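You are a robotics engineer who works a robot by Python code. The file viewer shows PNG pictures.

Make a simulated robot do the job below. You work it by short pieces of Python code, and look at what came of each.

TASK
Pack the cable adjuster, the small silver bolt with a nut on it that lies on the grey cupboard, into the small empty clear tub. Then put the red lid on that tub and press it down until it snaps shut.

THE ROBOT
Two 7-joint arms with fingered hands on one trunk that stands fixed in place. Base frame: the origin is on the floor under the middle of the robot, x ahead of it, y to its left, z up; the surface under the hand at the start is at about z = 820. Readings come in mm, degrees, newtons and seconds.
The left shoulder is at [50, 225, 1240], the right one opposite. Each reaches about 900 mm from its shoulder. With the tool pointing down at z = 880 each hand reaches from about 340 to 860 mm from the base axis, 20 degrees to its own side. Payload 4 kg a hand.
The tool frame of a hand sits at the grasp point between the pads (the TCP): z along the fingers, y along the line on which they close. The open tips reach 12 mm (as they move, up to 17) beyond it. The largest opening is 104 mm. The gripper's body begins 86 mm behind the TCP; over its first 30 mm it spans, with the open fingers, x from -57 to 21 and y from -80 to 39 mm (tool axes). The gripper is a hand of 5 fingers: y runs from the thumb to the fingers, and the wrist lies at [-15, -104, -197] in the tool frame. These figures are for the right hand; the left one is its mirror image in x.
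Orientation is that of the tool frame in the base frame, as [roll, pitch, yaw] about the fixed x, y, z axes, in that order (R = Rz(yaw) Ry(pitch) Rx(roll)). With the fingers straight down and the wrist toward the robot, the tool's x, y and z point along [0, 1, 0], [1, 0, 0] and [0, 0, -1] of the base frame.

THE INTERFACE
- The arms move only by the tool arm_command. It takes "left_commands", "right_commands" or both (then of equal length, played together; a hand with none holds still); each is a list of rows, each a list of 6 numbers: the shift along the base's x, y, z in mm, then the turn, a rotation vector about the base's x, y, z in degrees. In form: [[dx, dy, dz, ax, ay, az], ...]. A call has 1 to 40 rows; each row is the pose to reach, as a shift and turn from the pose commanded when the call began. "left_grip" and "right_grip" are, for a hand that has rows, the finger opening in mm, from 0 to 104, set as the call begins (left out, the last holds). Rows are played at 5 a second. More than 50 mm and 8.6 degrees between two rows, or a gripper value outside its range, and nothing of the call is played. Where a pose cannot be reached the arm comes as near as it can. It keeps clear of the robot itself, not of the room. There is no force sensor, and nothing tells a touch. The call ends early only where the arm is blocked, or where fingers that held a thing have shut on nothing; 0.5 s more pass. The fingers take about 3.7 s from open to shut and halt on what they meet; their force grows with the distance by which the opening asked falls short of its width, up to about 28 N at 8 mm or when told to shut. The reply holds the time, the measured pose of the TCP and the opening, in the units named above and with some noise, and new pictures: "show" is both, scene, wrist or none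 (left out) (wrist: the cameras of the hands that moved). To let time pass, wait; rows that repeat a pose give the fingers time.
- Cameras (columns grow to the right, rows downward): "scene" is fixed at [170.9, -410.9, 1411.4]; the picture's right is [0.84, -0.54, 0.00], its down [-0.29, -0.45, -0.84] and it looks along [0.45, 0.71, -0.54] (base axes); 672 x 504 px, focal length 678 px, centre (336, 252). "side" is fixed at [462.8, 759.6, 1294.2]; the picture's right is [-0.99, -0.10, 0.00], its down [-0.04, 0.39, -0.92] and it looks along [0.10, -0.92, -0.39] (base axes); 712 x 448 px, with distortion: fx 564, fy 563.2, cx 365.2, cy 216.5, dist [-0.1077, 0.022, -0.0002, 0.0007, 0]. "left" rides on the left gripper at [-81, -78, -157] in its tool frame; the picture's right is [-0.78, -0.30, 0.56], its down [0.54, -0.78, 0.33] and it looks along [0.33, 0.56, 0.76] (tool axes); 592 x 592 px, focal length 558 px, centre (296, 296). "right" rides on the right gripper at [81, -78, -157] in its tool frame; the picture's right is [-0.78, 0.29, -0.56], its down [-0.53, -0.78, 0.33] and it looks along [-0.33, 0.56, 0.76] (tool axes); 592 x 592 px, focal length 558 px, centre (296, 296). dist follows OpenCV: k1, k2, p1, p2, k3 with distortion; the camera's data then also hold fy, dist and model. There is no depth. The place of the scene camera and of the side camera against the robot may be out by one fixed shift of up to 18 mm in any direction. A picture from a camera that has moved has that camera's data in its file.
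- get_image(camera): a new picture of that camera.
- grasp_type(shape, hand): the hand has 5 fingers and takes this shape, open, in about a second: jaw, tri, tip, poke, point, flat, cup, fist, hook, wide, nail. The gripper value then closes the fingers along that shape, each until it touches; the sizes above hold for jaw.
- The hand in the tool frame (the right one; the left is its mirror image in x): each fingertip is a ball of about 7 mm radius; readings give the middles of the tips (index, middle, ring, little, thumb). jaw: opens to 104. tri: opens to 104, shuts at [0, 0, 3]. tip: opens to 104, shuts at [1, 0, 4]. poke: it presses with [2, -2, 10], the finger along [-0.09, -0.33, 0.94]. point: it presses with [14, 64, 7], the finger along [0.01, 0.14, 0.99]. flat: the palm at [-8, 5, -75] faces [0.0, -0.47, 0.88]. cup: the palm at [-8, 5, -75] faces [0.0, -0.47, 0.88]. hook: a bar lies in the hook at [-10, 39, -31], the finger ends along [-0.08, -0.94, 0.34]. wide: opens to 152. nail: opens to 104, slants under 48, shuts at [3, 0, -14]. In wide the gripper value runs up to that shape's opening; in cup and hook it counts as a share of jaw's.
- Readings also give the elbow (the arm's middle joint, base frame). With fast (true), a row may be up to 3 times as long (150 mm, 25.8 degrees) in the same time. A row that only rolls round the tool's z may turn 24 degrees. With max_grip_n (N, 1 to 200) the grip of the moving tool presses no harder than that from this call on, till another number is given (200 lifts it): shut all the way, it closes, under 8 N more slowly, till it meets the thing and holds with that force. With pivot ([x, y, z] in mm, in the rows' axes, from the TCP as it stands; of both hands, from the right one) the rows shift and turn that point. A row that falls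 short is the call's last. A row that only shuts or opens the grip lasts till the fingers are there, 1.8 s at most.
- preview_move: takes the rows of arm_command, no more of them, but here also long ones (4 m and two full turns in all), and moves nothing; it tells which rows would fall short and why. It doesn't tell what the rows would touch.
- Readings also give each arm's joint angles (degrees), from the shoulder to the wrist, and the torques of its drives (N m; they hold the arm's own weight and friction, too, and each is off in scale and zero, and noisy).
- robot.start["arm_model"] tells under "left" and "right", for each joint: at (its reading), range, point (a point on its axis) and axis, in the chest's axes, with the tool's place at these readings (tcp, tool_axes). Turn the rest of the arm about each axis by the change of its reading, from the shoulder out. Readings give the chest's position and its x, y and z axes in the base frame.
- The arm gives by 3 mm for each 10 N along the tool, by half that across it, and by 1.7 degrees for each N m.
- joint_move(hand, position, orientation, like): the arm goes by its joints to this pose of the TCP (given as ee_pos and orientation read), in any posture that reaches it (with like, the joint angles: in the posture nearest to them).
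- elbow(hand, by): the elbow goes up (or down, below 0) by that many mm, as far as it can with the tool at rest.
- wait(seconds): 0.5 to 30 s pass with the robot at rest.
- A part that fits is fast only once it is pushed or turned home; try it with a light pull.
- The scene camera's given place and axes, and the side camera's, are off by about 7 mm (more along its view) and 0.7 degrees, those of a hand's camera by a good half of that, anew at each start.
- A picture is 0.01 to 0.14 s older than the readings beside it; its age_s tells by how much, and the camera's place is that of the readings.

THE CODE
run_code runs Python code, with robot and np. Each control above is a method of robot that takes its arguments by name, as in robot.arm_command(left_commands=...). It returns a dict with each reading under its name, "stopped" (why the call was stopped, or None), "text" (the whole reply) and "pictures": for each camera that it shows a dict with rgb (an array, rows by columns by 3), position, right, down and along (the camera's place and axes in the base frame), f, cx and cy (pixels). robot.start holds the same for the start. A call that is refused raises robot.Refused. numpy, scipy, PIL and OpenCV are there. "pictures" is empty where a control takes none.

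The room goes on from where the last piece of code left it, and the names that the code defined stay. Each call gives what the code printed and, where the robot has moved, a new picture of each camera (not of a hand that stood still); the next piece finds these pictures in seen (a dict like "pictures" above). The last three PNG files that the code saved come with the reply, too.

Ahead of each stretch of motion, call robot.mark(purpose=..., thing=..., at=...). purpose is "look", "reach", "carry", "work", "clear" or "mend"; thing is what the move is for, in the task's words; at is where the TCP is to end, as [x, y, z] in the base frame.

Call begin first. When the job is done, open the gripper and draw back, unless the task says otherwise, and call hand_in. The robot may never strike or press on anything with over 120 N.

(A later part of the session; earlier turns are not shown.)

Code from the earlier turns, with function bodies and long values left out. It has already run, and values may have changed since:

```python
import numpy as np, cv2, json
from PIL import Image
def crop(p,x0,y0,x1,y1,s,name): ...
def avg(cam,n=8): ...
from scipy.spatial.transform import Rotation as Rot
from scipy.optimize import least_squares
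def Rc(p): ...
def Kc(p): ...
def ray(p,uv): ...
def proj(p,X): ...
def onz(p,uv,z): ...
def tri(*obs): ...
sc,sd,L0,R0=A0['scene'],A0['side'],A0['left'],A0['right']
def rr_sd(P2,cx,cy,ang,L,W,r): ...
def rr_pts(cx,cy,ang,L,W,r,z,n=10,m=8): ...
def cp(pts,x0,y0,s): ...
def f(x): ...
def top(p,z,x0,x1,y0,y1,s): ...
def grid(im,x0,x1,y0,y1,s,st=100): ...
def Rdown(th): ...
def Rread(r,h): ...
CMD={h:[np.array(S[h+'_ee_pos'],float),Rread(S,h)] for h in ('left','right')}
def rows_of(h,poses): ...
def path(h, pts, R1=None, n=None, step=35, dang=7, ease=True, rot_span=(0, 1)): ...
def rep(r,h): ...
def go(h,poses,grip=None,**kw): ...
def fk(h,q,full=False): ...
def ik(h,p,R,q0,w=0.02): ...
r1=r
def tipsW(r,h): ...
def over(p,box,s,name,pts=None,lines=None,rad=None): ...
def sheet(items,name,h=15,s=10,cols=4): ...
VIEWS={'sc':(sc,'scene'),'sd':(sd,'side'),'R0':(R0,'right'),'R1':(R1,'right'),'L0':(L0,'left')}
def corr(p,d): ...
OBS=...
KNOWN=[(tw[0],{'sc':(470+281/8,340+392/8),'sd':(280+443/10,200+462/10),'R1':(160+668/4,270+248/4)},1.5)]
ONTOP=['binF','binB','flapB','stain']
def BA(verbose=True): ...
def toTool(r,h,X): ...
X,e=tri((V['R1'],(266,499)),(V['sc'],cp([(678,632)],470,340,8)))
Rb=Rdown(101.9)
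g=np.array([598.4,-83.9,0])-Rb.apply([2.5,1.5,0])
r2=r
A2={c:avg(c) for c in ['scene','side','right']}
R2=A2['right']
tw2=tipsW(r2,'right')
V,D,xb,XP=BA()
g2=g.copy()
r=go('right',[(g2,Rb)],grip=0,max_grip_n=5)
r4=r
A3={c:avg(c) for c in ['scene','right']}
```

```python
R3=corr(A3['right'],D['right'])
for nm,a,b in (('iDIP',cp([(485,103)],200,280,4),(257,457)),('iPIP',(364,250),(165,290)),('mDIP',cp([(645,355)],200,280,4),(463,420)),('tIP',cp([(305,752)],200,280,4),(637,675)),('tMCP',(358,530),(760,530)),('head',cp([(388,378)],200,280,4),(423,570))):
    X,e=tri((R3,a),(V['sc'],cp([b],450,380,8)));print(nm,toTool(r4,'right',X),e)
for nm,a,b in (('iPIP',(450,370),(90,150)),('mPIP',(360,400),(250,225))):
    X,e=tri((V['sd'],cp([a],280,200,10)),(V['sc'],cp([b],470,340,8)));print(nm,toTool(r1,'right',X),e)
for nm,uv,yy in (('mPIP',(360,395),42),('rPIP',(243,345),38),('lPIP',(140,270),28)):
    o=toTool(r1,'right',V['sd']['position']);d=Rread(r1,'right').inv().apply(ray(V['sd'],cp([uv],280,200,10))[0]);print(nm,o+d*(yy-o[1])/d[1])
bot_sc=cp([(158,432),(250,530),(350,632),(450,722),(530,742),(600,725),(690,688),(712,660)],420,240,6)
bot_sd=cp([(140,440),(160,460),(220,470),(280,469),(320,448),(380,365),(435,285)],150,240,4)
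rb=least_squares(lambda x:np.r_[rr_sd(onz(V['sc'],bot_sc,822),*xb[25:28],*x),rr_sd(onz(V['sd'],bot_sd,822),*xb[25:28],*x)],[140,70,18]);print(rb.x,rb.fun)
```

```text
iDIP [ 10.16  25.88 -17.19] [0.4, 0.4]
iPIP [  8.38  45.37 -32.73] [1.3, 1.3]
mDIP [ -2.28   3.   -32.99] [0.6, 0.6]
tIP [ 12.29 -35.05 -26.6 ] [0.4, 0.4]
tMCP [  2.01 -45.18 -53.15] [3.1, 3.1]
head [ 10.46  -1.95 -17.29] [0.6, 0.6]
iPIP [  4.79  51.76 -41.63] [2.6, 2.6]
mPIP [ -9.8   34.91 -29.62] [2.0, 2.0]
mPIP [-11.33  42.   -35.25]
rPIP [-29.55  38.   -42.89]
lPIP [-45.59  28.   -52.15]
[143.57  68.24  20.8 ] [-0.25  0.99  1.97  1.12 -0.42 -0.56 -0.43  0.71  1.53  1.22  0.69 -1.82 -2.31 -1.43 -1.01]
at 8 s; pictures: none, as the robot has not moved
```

```python
def caps(L,n=7):
    P_=[];r_=[]
    for a,b,ra,rb_ in L:
        for t in np.linspace(0,1,n): P_.append(np.array(a)*(1-t)+np.array(b)*t); r_.append(ra*(1-t)+rb_*t)
    return np.array(P_),np.array(r_)
HN=caps([((4,9,-14.5),(3,28,-21),7.5,8),((4,18,-14),(3,36,-22),7.5,8),((3,36,-22),(4,50,-40),8,9),((4,50,-40),(9,42,-85),9,11),
((-9,3,-32),(-10,38,-32),8,9),((-10,38,-32),(-11,45,-80),9,10),((-26,0,-42),(-29,34,-41),8,9),((-29,34,-41),(-30,40,-85),9,10),((-38,0,-52),(-46,26,-51),8,9),((-46,26,-51),(-48,30,-90),9,10),
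((3,-11,-16),(3,-40,-24),8,10),((3,-40,-24),(3,-46,-53),10,14),((3,-46,-53),(5,-35,-95),14,19),((10,-2,-16),(-22,-2,-15),6,4)])
TUB=xb[25:32].copy()
def tubpts(T):
    return np.vstack([rr_pts(T[0],T[1],T[2],140+(T[3]-10-140)*t,66+(T[4]-10-66)*t,18+3*t,823+(T[6]+1-823)*t,n=8,m=40) for t in np.linspace(0,1,15)])
from scipy.spatial import cKDTree
KT=cKDTree(tubpts(TUB))
def clear(p,R):
    W=R.apply(HN[0])+p; return (KT.query(W)[0]-HN[1]).min(),(W[:,2]-HN[1]).min()-823
res=[]
for th in (84,78,72,66,60):
  for ty in (10,15,20,25,30):
    for tx in (0,8,15,22):
      R=Rdown(th)*Rot.from_euler('y',-ty,degrees=True)*Rot.from_euler('x',-tx,degrees=True)
      for h in (833,838,843):
        best=None
        for u in range(-30,21,5):
          for v in range(-14,15,2):
            a=np.radians(TUB[2]);b=np.array([TUB[0]+u*np.cos(a)+v*np.sin(a),TUB[1]+u*np.sin(a)-v*np.cos(a),h])
            p=b-R.apply([4,-2,-15.5]);wr=p+R.apply([-15,-104,-197]);d=np.linalg.norm(wr-[50,-225,1240])
            if d>664: continue
            c,fl=clear(p,R)
            if best is None or c>best[0]: best=(round(c,1),round(fl,1),h,th,ty,tx,u,v,round(d),p.round(1))
        if best: res.append(best)
for h in (833,838,843):
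    for x in sorted([x for x in res if x[2]==h],key=lambda x:-x[0])[:6]: print(*x)
```

```text
-5.5 1.2 833 66 30 0 -30 10 664 [752.   47.2 821.6]
-6.5 1.4 833 66 30 8 -25 12 663 [755.1  54.  821.9]
-6.8 1.7 833 60 25 8 -20 8 664 [750.6  58.6 821. ]
-7.0 -1.0 833 60 25 15 -20 12 664 [755.3  59.9 821.6]
-7.1 1.2 833 72 30 0 -25 4 664 [746.7  53.9 821.6]
-7.9 1.4 833 60 30 8 -20 14 663 [757.5  57.5 821.9]
-2.8 6.2 838 72 30 0 -25 6 664 [748.7  53.7 826.6]
-2.8 6.4 838 66 30 8 -20 12 663 [755.6  59.  826.9]
-3.3 6.2 838 66 30 0 -25 8 663 [750.5  52.3 826.6]
-4.5 4.0 838 60 25 15 -15 12 664 [755.8  64.9 826.6]
-4.9 6.7 838 60 25 8 -20 8 662 [750.6  58.6 826. ]
-5.1 6.4 838 72 30 8 -20 6 663 [749.7  60.8 826.9]
0.4 11.2 843 72 30 0 -20 6 664 [749.2  58.7 831.6]
-0.1 11.4 843 66 30 8 -15 12 663 [756.1  63.9 831.9]
-1.3 11.7 843 66 25 8 -20 6 663 [748.7  60.  831. ]
-1.6 11.2 843 78 30 0 -20 0 663 [743.3  60.5 831.6]
-1.7 11.4 843 72 30 8 -15 6 663 [750.2  65.8 831.9]
-1.7 9.0 843 60 25 15 -15 14 664 [757.8  64.7 831.6]
at 8 s; pictures: none, as the robot has not moved
```

```python
res=[]
for th in (84,78,72,66):
  for ty in (25,30,35,40,45):
    for tx in (-6,0,8):
      R=Rdown(th)*Rot.from_euler('y',-ty,degrees=True)*Rot.from_euler('x',-tx,degrees=True)
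      o1=R.apply([4,-2,-15.5]);o2=R.apply([-15,-104,-197])
      for h in (838,843,848,853):
        best=None
        for u in range(-25,11,5):
          for v in range(-6,27,2):
            a=np.radians(TUB[2]);b=np.array([TUB[0]+u*np.cos(a)+v*np.sin(a),TUB[1]+u*np.sin(a)-v*np.cos(a),h])
            p=b-o1;d=np.linalg.norm(p+o2-[50,-225,1240])
            if d>666: continue
            c,fl=clear(p,R)
            if best is None or c>best[0]: best=(round(c,1),round(fl,1),h,th,ty,tx,u,v,round(d),p.round(1),(p+R.apply([81,-78,-157])).round())
        if best: res.append(best)
for h in (838,843,848,853):
    for x in sorted([x for x in res if x[2]==h],key=lambda x:-x[0])[:6]: print(*x)
```

```text
-1.0 4.6 838 78 35 -6 -25 10 665 [753.4  52.7 827.5] [584.  26. 916.]
-1.7 4.6 838 84 35 -6 -20 6 666 [750.1  59.3 827.5] [584.  15. 916.]
-1.8 6.0 838 78 35 0 -20 10 664 [754.2  59.3 827.6] [585.  16. 910.]
-1.9 4.8 838 84 40 -6 -20 14 664 [758.9  58.5 828.6] [586.  15. 902.]
-1.9 6.0 838 72 35 0 -20 14 664 [758.1  57.6 827.6] [585.  32. 910.]
-2.4 5.0 838 84 45 -6 -20 24 665 [769.7  57.4 829.8] [591.  15. 889.]
2.5 9.6 843 84 35 -6 -20 8 666 [752.1  59.1 832.5] [586.  15. 921.]
2.5 9.6 843 78 35 -6 -20 10 665 [753.9  57.7 832.5] [584.  31. 921.]
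1.3 11.0 843 78 35 0 -15 10 665 [754.7  64.3 832.6] [586.  20. 915.]
1.2 11.0 843 84 35 0 -15 6 666 [750.7  66.  832.6] [587.   5. 915.]
1.1 11.2 843 72 30 0 -20 8 666 [751.2  58.5 831.6] [586.  30. 927.]
0.7 9.8 843 84 40 -6 -10 12 665 [758.   68.6 833.6] [585.  25. 907.]
5.4 14.6 848 84 35 -6 -15 6 665 [750.6  64.3 837.5] [585.  20. 926.]
4.4 14.6 848 78 35 -6 -20 8 662 [752.   57.9 837.5] [582.  31. 926.]
4.2 14.4 848 78 30 -6 -20 2 666 [745.   58.7 836.5] [583.  31. 938.]
3.5 16.0 848 84 35 0 -15 8 666 [752.7  65.8 837.6] [589.   5. 920.]
3.5 16.2 848 72 30 0 -15 6 664 [749.7  63.7 836.6] [584.  35. 932.]
3.4 16.0 848 78 35 0 -5 8 665 [753.7  74.4 837.6] [585.  31. 920.]
7.6 19.6 853 84 35 -6 -10 6 665 [751.1  69.3 842.5] [585.  25. 931.]
7.6 21.0 853 84 35 0 -10 6 664 [751.2  70.9 842.6] [588.  10. 925.]
6.8 19.4 853 78 30 -6 -20 2 664 [745.   58.7 841.5] [583.  31. 943.]
6.8 21.2 853 78 30 0 -15 4 665 [747.8  65.1 841.6] [586.  20. 937.]
6.3 19.6 853 78 35 -6 -20 6 658 [750.   58.1 842.5] [580.  32. 931.]
6.3 21.2 853 72 30 0 -15 6 663 [749.7  63.7 841.6] [584.  35. 937.]
at 8 s; pictures: none, as the robot has not moved
```

```python
Rt=Rdown(80)*Rot.from_euler('y',-33,degrees=True)*Rot.from_euler('x',5,degrees=True)
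lift=[(g2+[0,0,dz],Rb) for dz in (8,16,24,36)]
sv=CMD['right'];CMD['right']=[lift[-1][0],Rb]
ps=lift+path('right',[(601,-84,950),(720,50,960),(742,62,885)],Rt,step=28,dang=6,rot_span=(0,0.85));CMD['right']=sv
pv=robot.preview_move(right_commands=rows_of('right',ps+[((749,61,838),Rt)]))['text'];print(pv);print(np.array([p for p,_ in ps]))
print([round(clear(np.array(p),R)[0]) for p,R in ps])
if 'short' not in pv:
    robot.mark(purpose='carry',thing='cable adjuster',at=[749,61,838])
    r=go('right',ps);r5=r
```

```text
every row is in reach
right fingertips at the last pose, as now bent (base frame): [[740.0, 72.0, 847.0], [730.0, 64.0, 884.0], [738.0, 61.0, 900.0], [744.0, 59.0, 911.0], [736.0, 51.0, 850.0]]
[[600.86 -84.25 820.  ]
 [600.86 -84.25 828.  ]
 [600.86 -84.25 836.  ]
 [600.86 -84.25 848.  ]
 [601.85 -83.13 863.42]
 [605.94 -78.52 881.59]
 [614.4  -69.07 899.73]
 [627.11 -54.97 915.03]
 [642.89 -37.62 926.  ]
 [660.42 -18.56 932.31]
 [678.58   0.88 934.01]
 [696.35  19.52 931.21]
 [712.71  36.14 924.01]
 [726.47  49.4  912.79]
 [736.38  58.05 898.85]
 [742.    62.   885.  ]]
[71, 72, 73, 75, 81, 87, 89, 88, 80, 68, 60, 54, 48, 40, 34, 25]
t 11.6 stopped None | pos [742.7, 61.6, 883.5] cmd [742.  62. 885.] ori [-175.1, 32.9, 170.0] w 5.6
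 tips [[3.9, 8.0, -14.3], [-8.4, -3.4, -57.3], [-24.9, -5.0, -64.1], [-37.2, -6.3, -69.4], [2.5, -13.2, -15.1]]
 q [61.1, -1.6, -57.9, 44.8, 48.5, -45.0, -52.2] tau [23.37, -2.02, 4.14, 5.29, -0.02, 0.72, -0.07] elbow [359.5, -200.2, 1075.7]
at 12 s; pictures: scene, right, side
```

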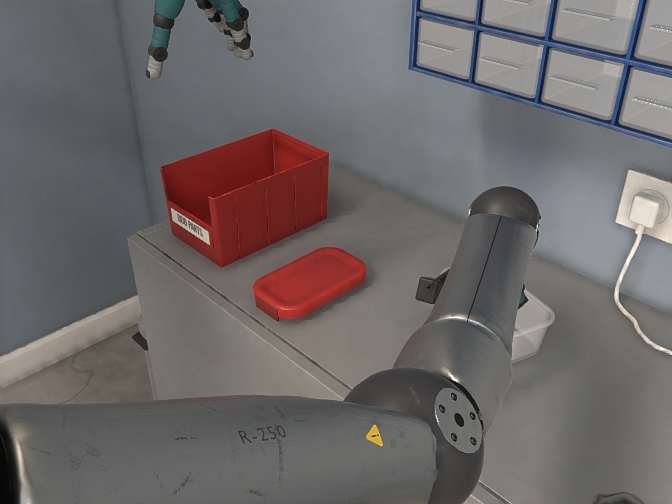

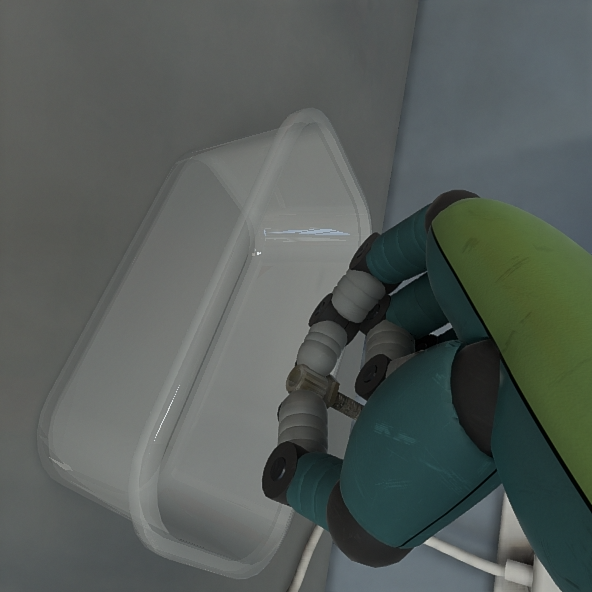

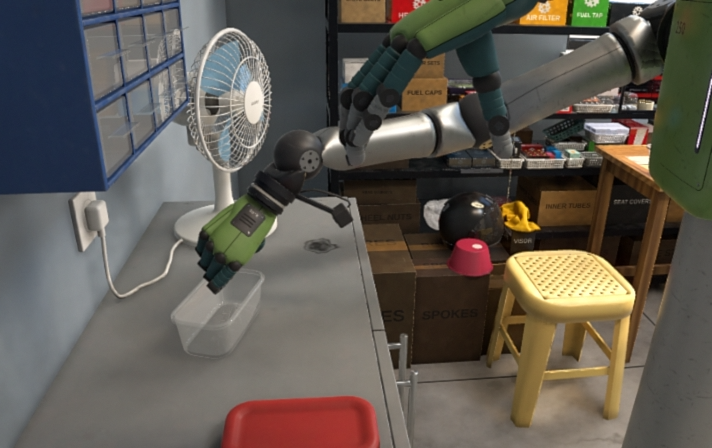

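```python
A5={c:avg(c) for c in ['scene','side','right']}
R5=corr(A5['right'],D['right']);R5b=dict(R5);R5b['rgb']=np.clip((R5['rgb']-30.)*2.5,0,255).astype(np.uint8)
over(R5b,(20,90,420,592),2,'a.png',lines=[rr_pts(*TUB),rr_pts(*TUB[:3],143,68,20,822)])
S5=corr(A5['side'],D['side'])
over(S5,(160,190,300,365),6,'b.png',Rread(r5,'right').apply(HN[0])+r5['right_ee_pos'],lines=[rr_pts(*TUB)])
```

```text
at 12 s; pictures: a.png, b.png
```

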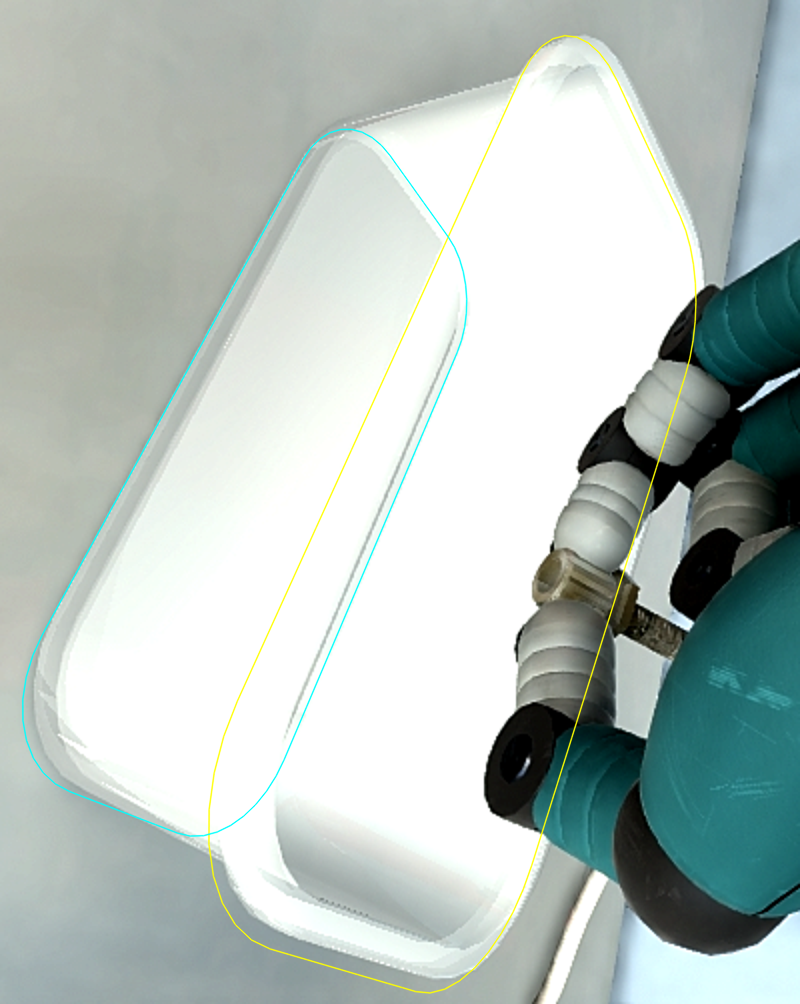

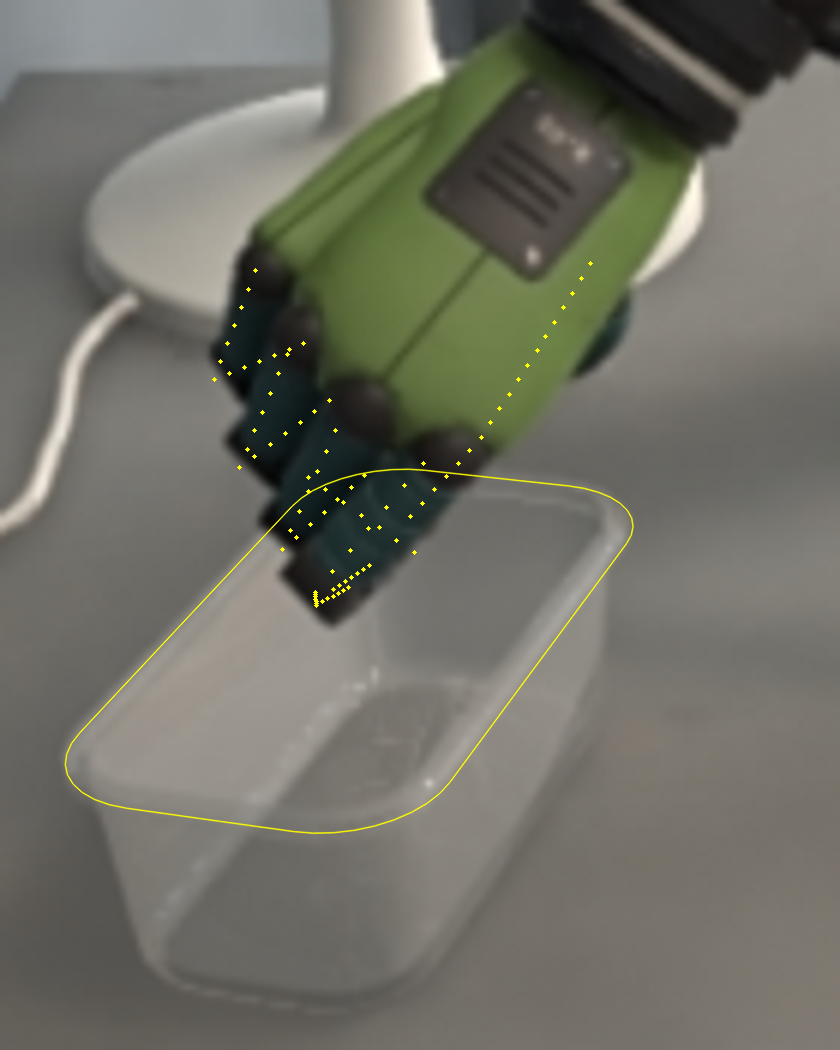

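```python
ps=path('right',[(748,66,865),(751,67,840)],n=4)
pv=robot.preview_move(right_commands=rows_of('right',ps))['text'];print(pv)
print([np.round(clear(np.array(p)-[2,1,0],R),1) for p,R in ps])
if 'short' not in pv:
    robot.mark(purpose='carry',thing='cable adjuster',at=[751,67,840])
    r=go('right',ps);r6=r
    A6={c:avg(c,4) for c in ['scene','side','right']}
    over(corr(A6['side'],D['side']),(160,190,300,365),6,'b.png',lines=[rr_pts(*TUB)])
```

```text
every row is in reach
right fingertips at the last pose, as now bent (base frame): [[743.0, 77.0, 848.0], [729.0, 72.0, 892.0], [738.0, 69.0, 906.0], [745.0, 68.0, 917.0], [739.0, 57.0, 851.0]]
[array([19.1, 53.4]), array([15.4, 40.5]), array([10.8, 27.4]), array([ 6.4, 17.7])]
t 12.7 stopped None | pos [750.6, 65.9, 837.4] cmd [751.  67. 840.] ori [-175.1, 32.9, 170.0] w 5.6
 tips [[3.9, 8.0, -14.3], [-8.4, -3.4, -57.3], [-24.9, -5.0, -64.1], [-37.2, -6.3, -69.4], [2.5, -13.2, -15.1]]
 q [64.2, -5.8, -70.0, 29.8, 64.2, -34.0, -59.0] tau [23.24, -1.69, 3.99, 3.76, 0.0, 0.83, -0.01] elbow [364.9, -173.0, 1095.0]
at 13 s; pictures: scene, right, side, b.png
```

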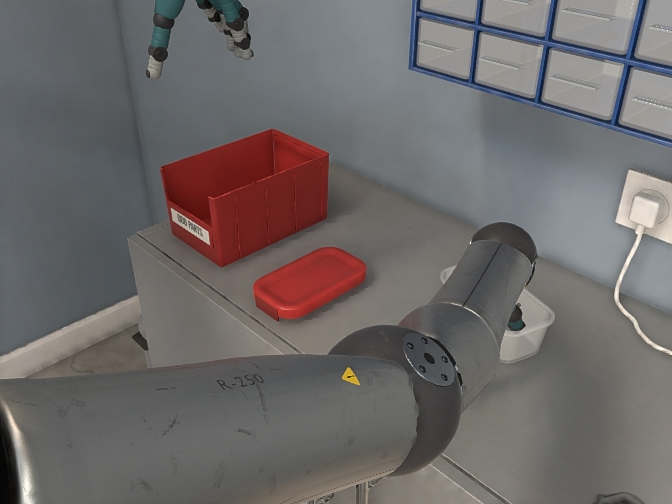

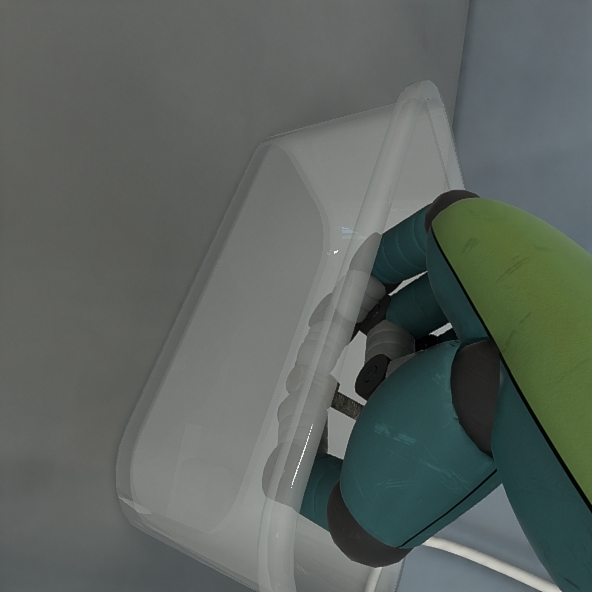

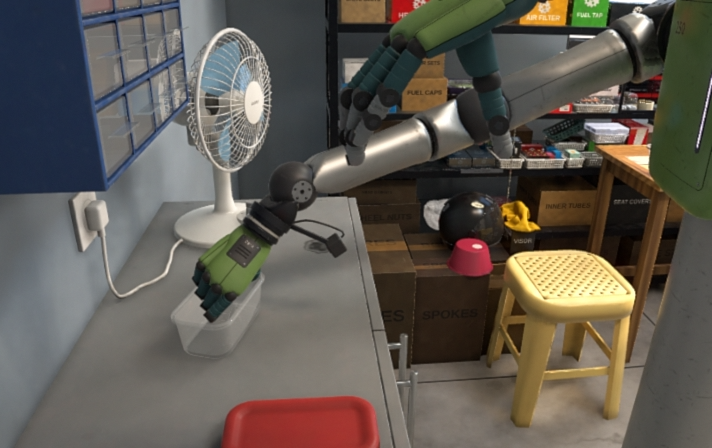

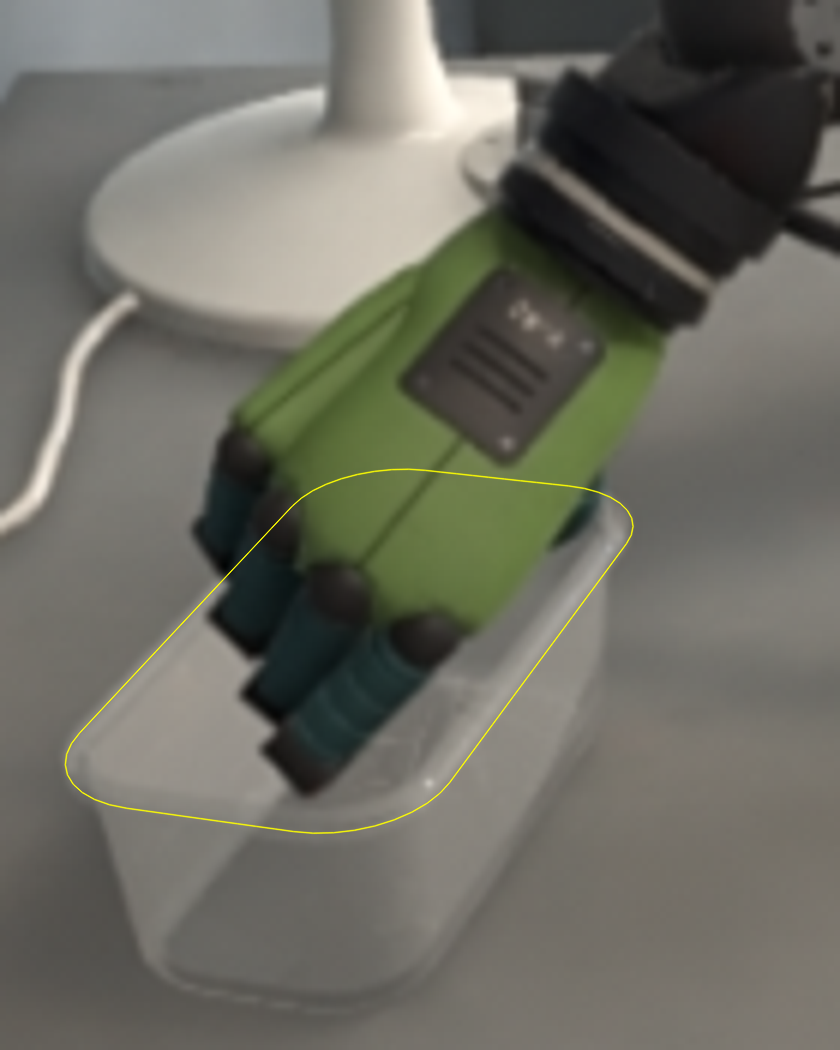

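```python
def campose(h,p,R):
    c=np.array([81,-78,-157.]);M=np.array([[-0.78,0.29,-0.56],[-0.53,-0.78,0.33],[-0.33,0.56,0.76]])
    if h=='left': c=np.array([-81,-78,-157.]);M=np.array([[-0.78,-0.30,0.56],[0.54,-0.78,0.33],[0.33,0.56,0.76]])
    M=R.apply(M);return dict(position=np.array(p)+R.apply(c),right=M[0],down=M[1],along=M[2],f=557.5,cx=296,cy=296)
for p,th in (((670,-140,920),70),((680,-120,900),70),((660,-130,900),62),((680,-120,910),65)):
  for tl in (0,10):
    R=Rdown(th)*Rot.from_euler('x',-tl,degrees=True);uv=proj(campose('right',p,R),rr_pts(*TUB))
    hp=np.vstack([R.apply(HN[0])+p,campose('right',p,R)['position']]);u2=proj(V['sc'],hp)
    print(p,th,tl,uv.min(0),uv.max(0),'scene',u2[:-1].min(0),u2[-1],'wrist',p+R.apply([-15,-104,-197]))
robot.mark(purpose='clear',thing='cable adjuster',at=[680,-120,905])
r=go('right',[tuple(CMD['right'])],grip=22)
```

```text
(670, -140, 920) 70 0 [271.33 -37.07] [399.9  196.41] scene [584.89 296.96] [609.42 330.71] wrist [ 648.53 -242.86 1117.  ]
(670, -140, 920) 70 10 [240.22  26.42] [361.52 228.53] scene [590.3  301.99] [623.58 368.59] wrist [ 637.37 -273.52 1095.95]
(680, -120, 900) 70 0 [274.26 -50.1 ] [413.   204.22] scene [572.87 299.56] [592.15 332.22] wrist [ 658.53 -222.86 1097.  ]
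(680, -120, 900) 70 10 [245.81  12.59] [377.15 231.32] scene [577.89 304.42] [605.13 368.07] wrist [ 647.37 -253.52 1075.95]
(660, -130, 900) 62 0 [269.38 -84.35] [407.37 170.55] scene [573.28 313.29] [566.26 339.86] wrist [ 624.42 -228.87 1097.  ]
(660, -130, 900) 62 10 [228.49 -16.34] [368.88 201.56] scene [577.44 318.33] [574.46 376.9 ] wrist [ 609.1  -257.68 1075.95]
(680, -120, 910) 65 0 [240.73 -60.28] [383.17 196.78] scene [578.24 293.45] [582.74 318.22] wrist [ 649.64 -220.6  1107.  ]
(680, -120, 910) 65 10 [213.48   3.93] [348.57 226.03] scene [582.78 297.9 ] [592.87 354.11] wrist [ 635.85 -250.17 1085.95]
t 14.2 stopped None | pos [750.6, 65.5, 837.5] cmd [751.  67. 840.] ori [-175.1, 32.9, 170.0] w 22.4
 tips [[2.9, 17.8, -14.0], [-8.9, -4.4, -48.1], [-24.9, -6.4, -57.6], [-37.2, -8.4, -63.4], [1.7, -19.3, -15.6]]
 q [64.1, -5.8, -70.0, 29.9, 64.1, -34.0, -58.9] tau [23.71, -2.2, 3.42, 3.45, 0.14, 0.79, -0.13] elbow [364.9, -173.0, 1095.0]
at 14 s; pictures: scene, right, side
```

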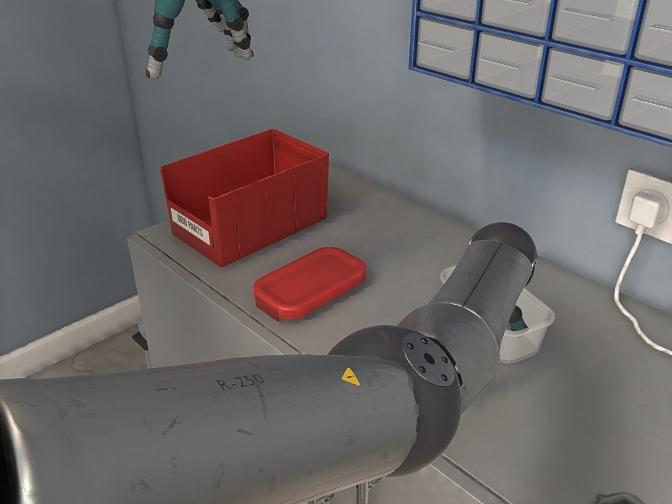

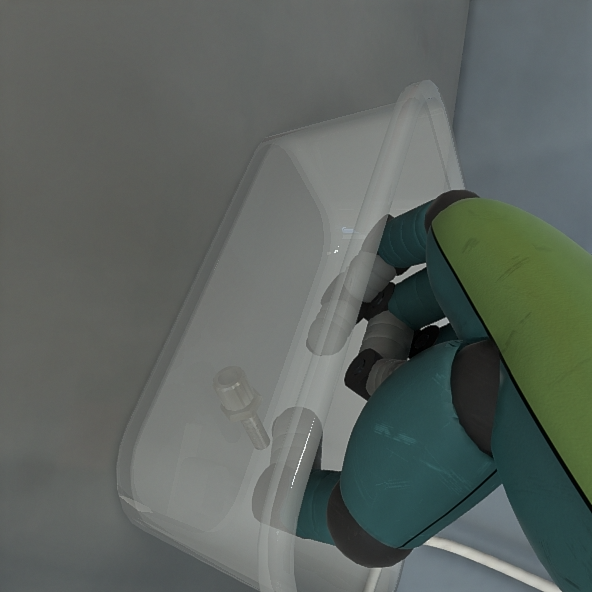

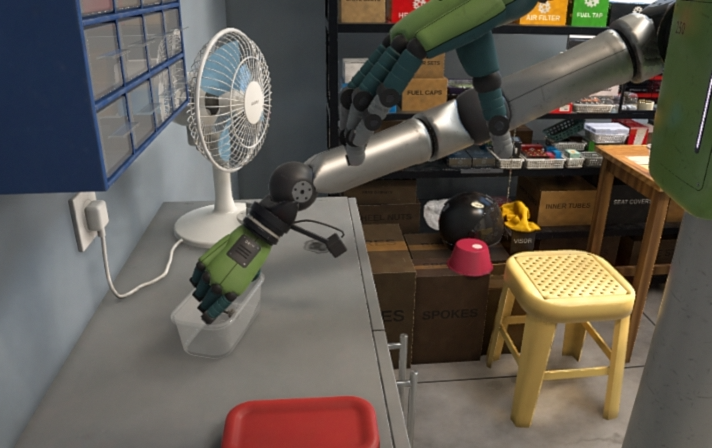

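```python
Rp=Rdown(65)*Rot.from_euler('x',-12,degrees=True)
up=[(np.array([748,67,854.]),Rt),(np.array([743,66,876.]),Rt),(np.array([736,63,900.]),Rt)]
sv=CMD['right'];CMD['right']=list(up[-1])
ps=up+path('right',[(722,50,955),(690,-60,945),(675,-125,915)],Rp,step=32,dang=7);CMD['right']=sv
pv=robot.preview_move(right_commands=rows_of('right',ps))['text'];print(pv)
print([round(clear(np.array(p),R)[0]) for p,R in ps])
if 'short' not in pv:
    robot.mark(purpose='clear',thing='cable adjuster',at=[675,-125,915])
    r=go('right',ps);r7=r
    A7={c:avg(c) for c in ['scene','side','right','left']}
    over(corr(A7['right'],D['right']),(170,0,410,280),4,'a.png',lines=[rr_pts(*TUB)])
```

```text
every row is in reach
right fingertips at the last pose, as now bent (base frame): [[679.0, -111.0, 931.0], [678.0, -142.0, 960.0], [690.0, -152.0, 969.0], [700.0, -160.0, 974.0], [664.0, -144.0, 925.0]]
[11, 22, 34, 45, 56, 63, 66, 71, 82, 93, 105, 115]
t 17.1 stopped None | pos [674.1, -128.2, 915.1] cmd [ 675. -125.  915.] ori [168.0, -0.2, 154.9] w 22.4
 tips [[2.9, 17.8, -14.0], [-8.3, -4.1, -47.3], [-25.1, -8.1, -55.3], [-37.2, -8.5, -61.4], [1.7, -19.3, -15.6]]
 q [58.0, 29.9, -55.1, 63.7, 93.7, -56.5, -50.6] tau [21.89, 2.39, 6.31, 3.37, 0.51, 0.58, -0.1] elbow [321.4, -384.3, 1086.2]
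at 17 s; pictures: scene, right, side, a.png
```

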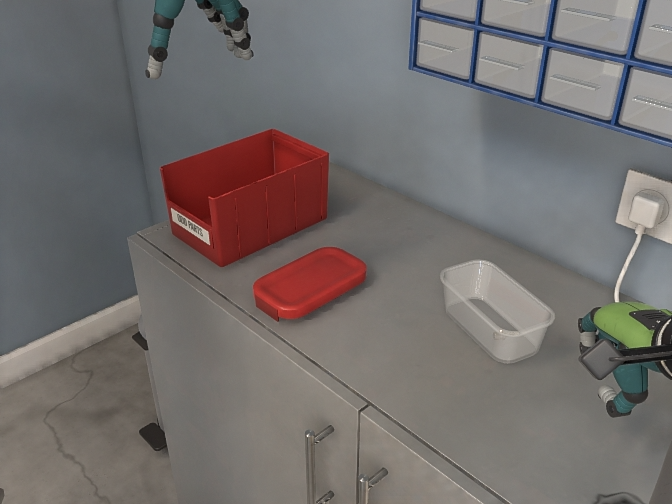

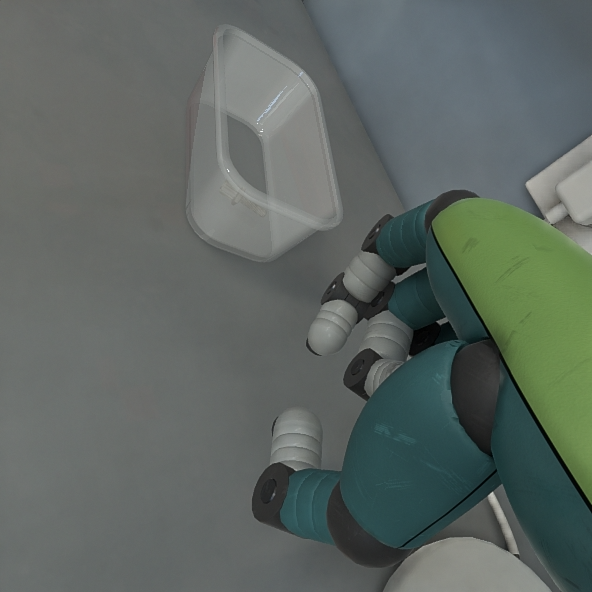

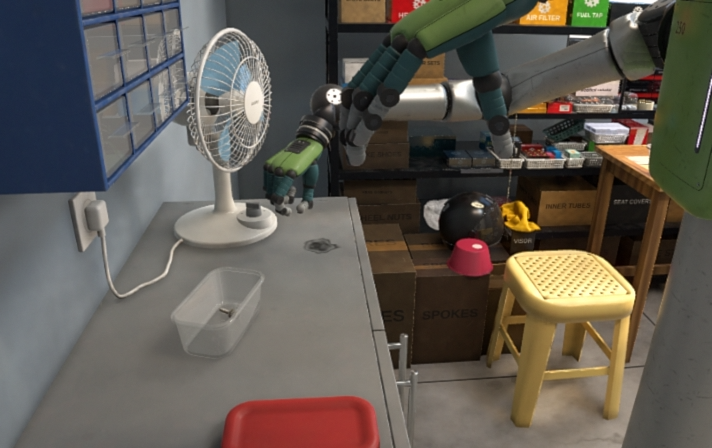

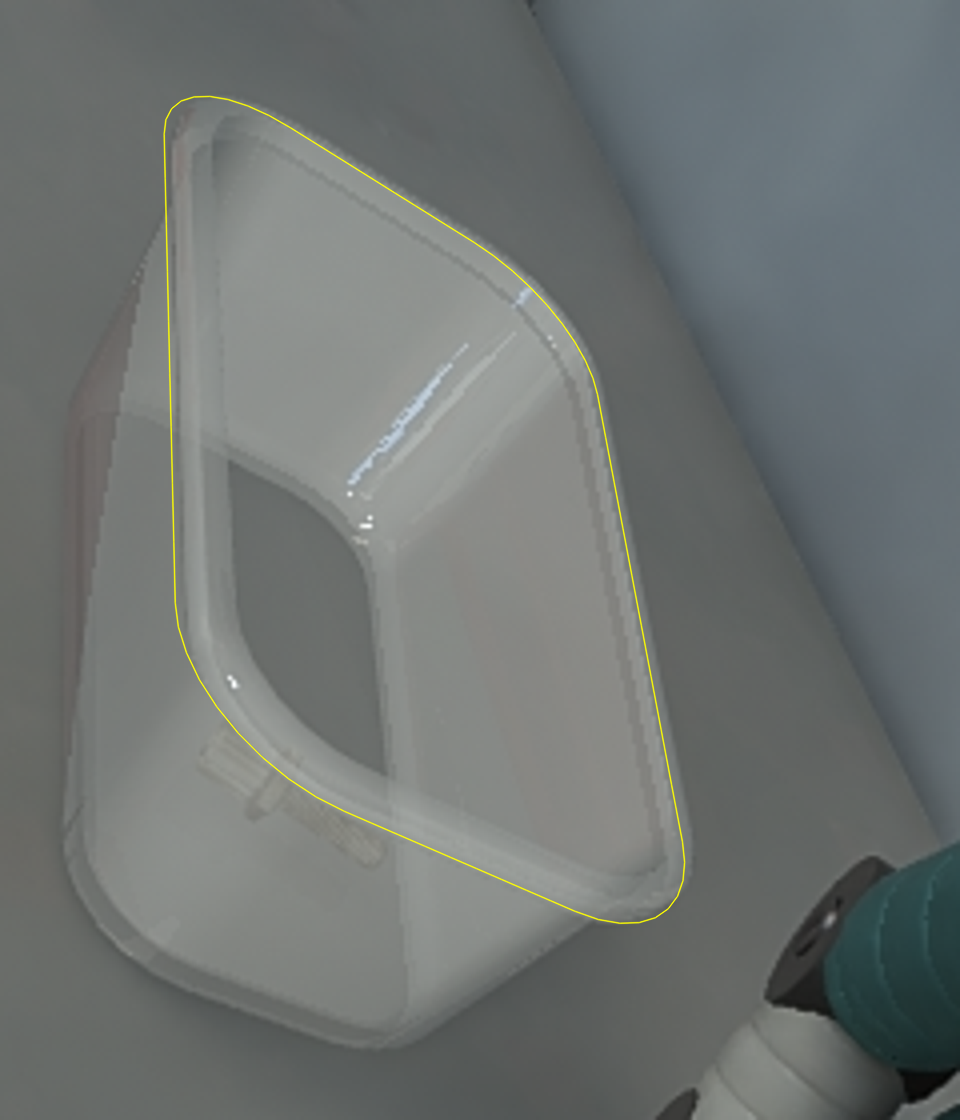

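```python
d=np.abs(A7['scene']['rgb'].astype(float)/A7['scene']['rgb'][150:260,330:430].mean()-sc['rgb']/sc['rgb'][150:260,330:430].mean())*600
crop(np.clip(d,0,255).astype(np.uint8),420,240,580,380,5,'a.png')
LID=xb[32:39].copy();print(LID)
q0=np.array(r7['left_joint angles'])
Rl=Rdown(LID[2]-90)
for like in ([43,40,-27,77,83,-89,-63],[50,45,-45,77,98,-78,-63]):
    q1,e=ik('left',np.array([573,290,900.]),Rl,np.array(like,float));print(q1,e)
    for t in np.linspace(0,1,9):
        p,R,pts,_=fk('left',q0+(q1-q0)*t,True);print(p.round(),R.apply([0,0,1]),'wrist',pts[5].round(),'elbow',pts[3].round())
print(Rl.as_euler('xyz',degrees=True))
```

```text
[573.37 289.58  11.19 167.86  96.51  27.57 844.64]
[ 41.01  39.59 -27.38  75.28  82.11 -86.67 -65.6 ] 0.0005564433368773224
[ 449.  317. 1177.] [ 0. -0. -1.] wrist [ 344.  318. 1374.] elbow [ 103.  545. 1373.]
[ 458.  385. 1171.] [-0.01  0.01 -1.  ] wrist [ 356.  387. 1369.] elbow [  80.  564. 1325.]
[ 461.  438. 1145.] [-0.05  0.   -1.  ] wrist [ 366.  448. 1347.] elbow [  70.  574. 1271.]
[ 465.  470. 1103.] [-0.09 -0.01 -1.  ] wrist [ 380.  496. 1308.] elbow [  73.  574. 1215.]
[ 474.  478. 1052.] [-0.12 -0.02 -0.99] wrist [ 402.  523. 1259.] elbow [  89.  565. 1162.]
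[ 492.  461. 1000.] [-0.14 -0.02 -0.99] wrist [ 434.  526. 1206.] elbow [ 116.  546. 1116.]
[516. 421. 954.] [-0.13 -0.01 -0.99] wrist [ 475.  505. 1157.] elbow [ 154.  519. 1079.]
[545. 362. 920.] [-0.08 -0.   -1.  ] wrist [ 521.  460. 1120.] elbow [ 198.  483. 1055.]
[573. 290. 900.] [-0.  0. -1.] wrist [ 567.  395. 1097.] elbow [ 244.  441. 1044.]
[ 48.93  47.32 -45.96  75.28  94.76 -76.49 -65.32] 0.0004101340971052549
[ 449.  317. 1177.] [ 0. -0. -1.] wrist [ 344.  318. 1374.] elbow [ 103.  545. 1373.]
[ 456.  381. 1165.] [-0.04 -0.01 -1.  ] wrist [ 357.  387. 1366.] elbow [  80.  563. 1330.]
[ 458.  429. 1135.] [-0.08 -0.03 -1.  ] wrist [ 369.  447. 1340.] elbow [  69.  573. 1282.]
[ 462.  455. 1092.] [-0.12 -0.05 -0.99] wrist [ 385.  492. 1299.] elbow [  72.  575. 1232.]
[ 473.  459. 1043.] [-0.15 -0.07 -0.99] wrist [ 408.  516. 1249.] elbow [  88.  569. 1184.]
[491. 439. 994.] [-0.16 -0.07 -0.99] wrist [ 440.  517. 1197.] elbow [ 116.  556. 1143.]
[516. 401. 951.] [-0.14 -0.05 -0.99] wrist [ 480.  495. 1151.] elbow [ 154.  534. 1112.]
[544. 349. 919.] [-0.09 -0.02 -1.  ] wrist [ 524.  453. 1117.] elbow [ 199.  507. 1093.]
[573. 290. 900.] [-0. -0. -1.] wrist [ 567.  395. 1097.] elbow [ 246.  473. 1088.]
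[180.     0.    11.19]
at 17 s; pictures: a.png
```

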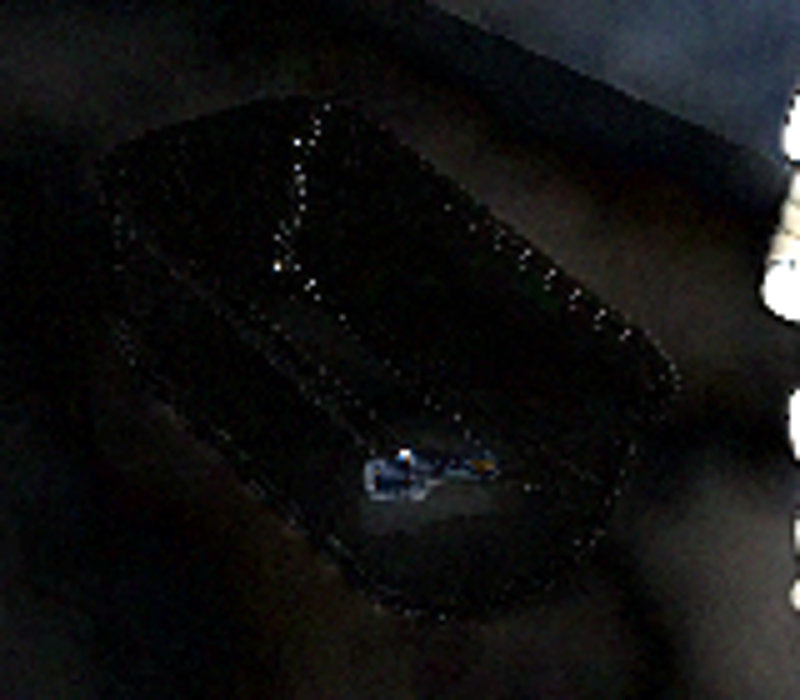

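```python
q1,e=ik('left',np.array([566,288,1010.]),Rl,np.array([50,50,-40,77,95,-88,-55.]));print(q1,e)
print([fk('left',q0+(q1-q0)*t)[0].round().tolist() for t in np.linspace(0,1,7)])
robot.mark(purpose='reach',thing='red lid',at=[570,289,839])
r=robot.joint_move(hand='left',position=[566,288,1010],orientation=[180,0,float(LID[2])],like=[float(v) for v in q1])
CMD['left']=[np.array([566,288,1010.]),Rl];rep(r,'left')
if not r['stopped']:
    r=robot.grasp_type(shape='wide',hand='left');rep(r,'left');r8=r
    A8={c:avg(c,4) for c in ['left','scene','side']}
    ps=path('left',[(570,289,870)],step=35)
    pv=robot.preview_move(left_commands=rows_of('left',ps))['text'];print(pv)
    if 'short' not in pv:
        r=go('left',ps,grip=118);r9=r
        A9={c:avg(c) for c in ['scene','side','left']}
```

```text
[ 54.53  48.58 -38.52  82.34  94.53 -87.82 -55.32] 0.0006725168189767142
[[449.0, 317.0, 1177.0], [452.0, 394.0, 1168.0], [452.0, 440.0, 1134.0], [464.0, 447.0, 1087.0], [491.0, 418.0, 1044.0], [528.0, 362.0, 1017.0], [566.0, 288.0, 1010.0]]
t 20.2 stopped None | pos [565.3, 286.9, 1009.7] cmd [ 566.  288. 1010.] ori [179.8, 0.1, 11.1] w 103.6
 tips [[-6.1, 57.9, 3.1], [11.0, 59.5, 3.6], [28.3, 59.2, 0.1], [42.7, 56.8, -18.6], [-0.6, -59.2, 2.8]]
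 q [53.7, 48.0, -37.0, 82.2, 93.9, -88.7, -55.5] tau [16.67, 5.33, 7.2, 3.48, 0.6, 0.67, 0.02] elbow [253.6, 478.6, 1110.1]
t 21.1 stopped None | pos [565.4, 286.4, 1009.7] cmd [ 566.  288. 1010.] ori [179.7, 0.1, 11.1] w 151.1
 tips [[-6.2, 81.2, -14.2], [11.4, 81.8, -11.5], [28.0, 80.2, -13.2], [44.6, 73.0, -31.9], [0.0, -83.2, -14.5]]
 q [53.7, 47.9, -36.9, 82.2, 93.9, -88.6, -55.4] tau [17.23, 6.09, 7.38, 3.03, 0.7, 0.64, -0.03] elbow [253.6, 478.6, 1110.1]
every row is in reach
left fingertips at the last pose, as now bent (base frame): [[580.0, 207.0, 884.0], [597.0, 211.0, 882.0], [613.0, 216.0, 883.0], [628.0, 226.0, 902.0], [554.0, 370.0, 885.0]]
t 22.7 stopped None | pos [568.0, 286.6, 870.3] cmd [570. 289. 870.] ori [-179.8, -0.1, 11.1] w 116.9
 tips [[-5.9, 65.8, -0.6], [10.9, 66.7, -0.8], [27.4, 66.8, -3.9], [42.4, 63.0, -24.4], [0.6, -66.0, -1.9]]
 q [42.8, 43.8, -38.8, 74.5, 88.9, -77.8, -66.9] tau [17.21, 7.5, 6.84, 4.3, 0.65, 0.47, 0.02] elbow [237.1, 457.4, 1060.1]
at 23 s; pictures: scene, left, side
```

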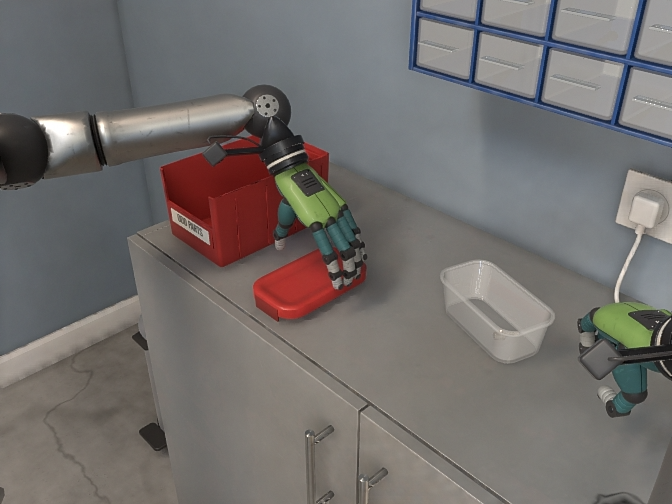

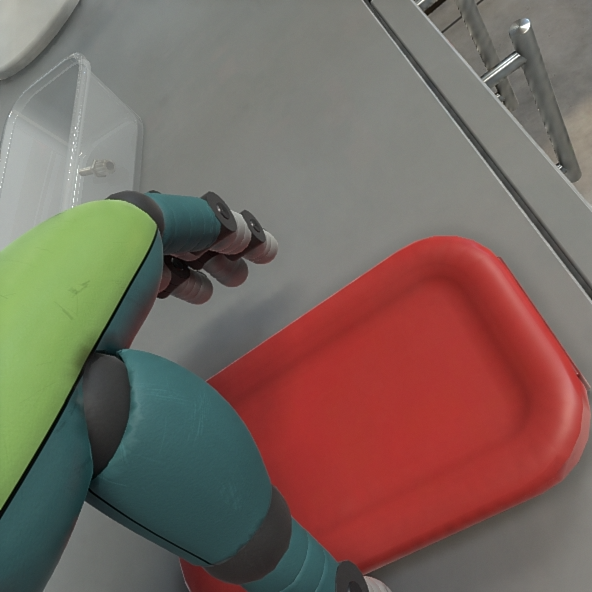

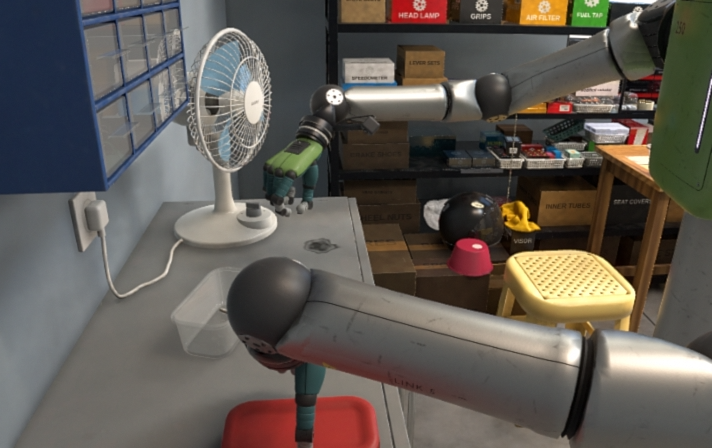

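```python
from scipy import ndimage as ndi
from scipy.spatial import ConvexHull
def red_edges(p,seed,step=3,anybg=False):
    im=p['rgb'].astype(float); red=(im[...,0]-0.5*(im[...,1]+im[...,2]))
    m=(red>0.33*im[...,0])&(im[...,0]>45)
    lab,n=ndi.label(m); seeds=np.array(seed).reshape(-1,2).astype(int)
    m=np.isin(lab,[lab[s[1],s[0]] for s in seeds if lab[s[1],s[0]]>0]); m=ndi.binary_fill_holes(m)
    cs,_=cv2.findContours(m.astype(np.uint8),cv2.RETR_EXTERNAL,cv2.CHAIN_APPROX_NONE)
    gs=ndi.gaussian_filter(m.astype(float),2);gy,gx=np.gradient(gs);out=[];H,W=m.shape
    for c in cs:
        for x,y in c[::step,0]:
            if x<5 or y<5 or x>W-6 or y>H-6: continue
            nrm=-np.array([gx[y,x],gy[y,x]]);nrm/=np.linalg.norm(nrm)+1e-9
            t=np.linspace(-2.5,3.5,25);co=[y+t*nrm[1],x+t*nrm[0]]
            pr=np.array([ndi.map_coordinates(im[...,k],co,order=1) for k in range(3)]).T
            o=pr[-1]
            if not anybg and (abs(o[0]-o[1])>14 or o[1]<50): continue
            gch=pr[:,0]-0.5*(pr[:,1]+pr[:,2]) if (pr[-1,1]-pr[0,1])<25 else -pr[:,1]
            mid=(gch[:3].mean()+gch[-3:].mean())/2
            k=np.argmax(gch<mid)
            if k==0: continue
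            tt=t[k-1]+(t[k]-t[k-1])*(gch[k-1]-mid)/(gch[k-1]-gch[k])
            out.append((x+.5+tt*nrm[0],y+.5+tt*nrm[1]))
    return np.array(out)
def hull_sd(uv,pts):
    eq=ConvexHull(uv).equations; return (pts@eq[:,:2].T+eq[:,2]).max(1)
def lid_parts(s):
    L,W,rc,h0,h1,re,fw,ft,fh=s  # z=0 at flap bottom
    body=[rr_pts(0,0,0,L,W,rc,h0,n=9,m=0)]
    for a in np.radians([0,22,45,68,90]):
        i=re*(1-np.cos(a));body.append(rr_pts(0,0,0,L-2*i,W-2*i,rc-i,h1-re+re*np.sin(a),n=9,m=0))
    fl=[np.array([[sx*(L/2+dx),y,z] for dx in (ft-1.5,ft) for y in (-fw/2,fw/2) for z in (0,fh)]) for sx in (-1,1)]
    return [np.vstack(body)]+fl
def lid_res(cam,pts,pos,R,s):
    return np.min([hull_sd(proj(cam,R.apply(P_)+pos),pts) for P_ in lid_parts(s)],axis=0)
L8=A8['left'];L9=A9['left']
VIEWS.update({'L8':(L8,'left'),'L9':(L9,'left'),'R5':(A5['right'],'right'),'R7':(A7['right'],'right')})
LE={}
for v,seed in (('sc',(310,285)),('sd',(300,425)),('L0',(510,330)),('R1',(450,40)),('R2',(550,30)),('L8',proj(L8,[540,283,843])[0]),('L9',(420,400))):
    LE[v]=red_edges(VIEWS[v][0],seed,step=3 if v in('sc','sd') else 6);print(v,len(LE[v]))
def showpts(p,pts,box,s,name,lines=None,gain=1):
    x0,y0,x1,y1=box
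    im=np.array(Image.fromarray(p['rgb']).crop(box).resize(((x1-x0)*s,(y1-y0)*s),Image.BICUBIC));im=np.clip(im*float(gain),0,255).astype(np.uint8)
    for u in pts: cv2.circle(im,tuple(int(k) for k in (u-[x0,y0])*s),1,(0,255,0),-1)
    for l in lines or []:
        cv2.polylines(im,[((l-[x0,y0])*s*16-8).astype(np.int32)],True,(255,255,0),1,cv2.LINE_AA,4)
    Image.fromarray(im).save(name)
showpts(L8,LE['L8'],(0,0,592,592),2,'a.png');showpts(L9,LE['L9'],(0,0,592,592),2,'b.png')
over(corr(A9['scene'],D['scene']),(245,190,385,330),7,'c.png',tipsW(r9,'left'),rad=7)
```

```text
sc 87
sd 71
L0 67
R1 19
R2 3
L8 99
L9 121
at 23 s; pictures: a.png, b.png, c.png
```

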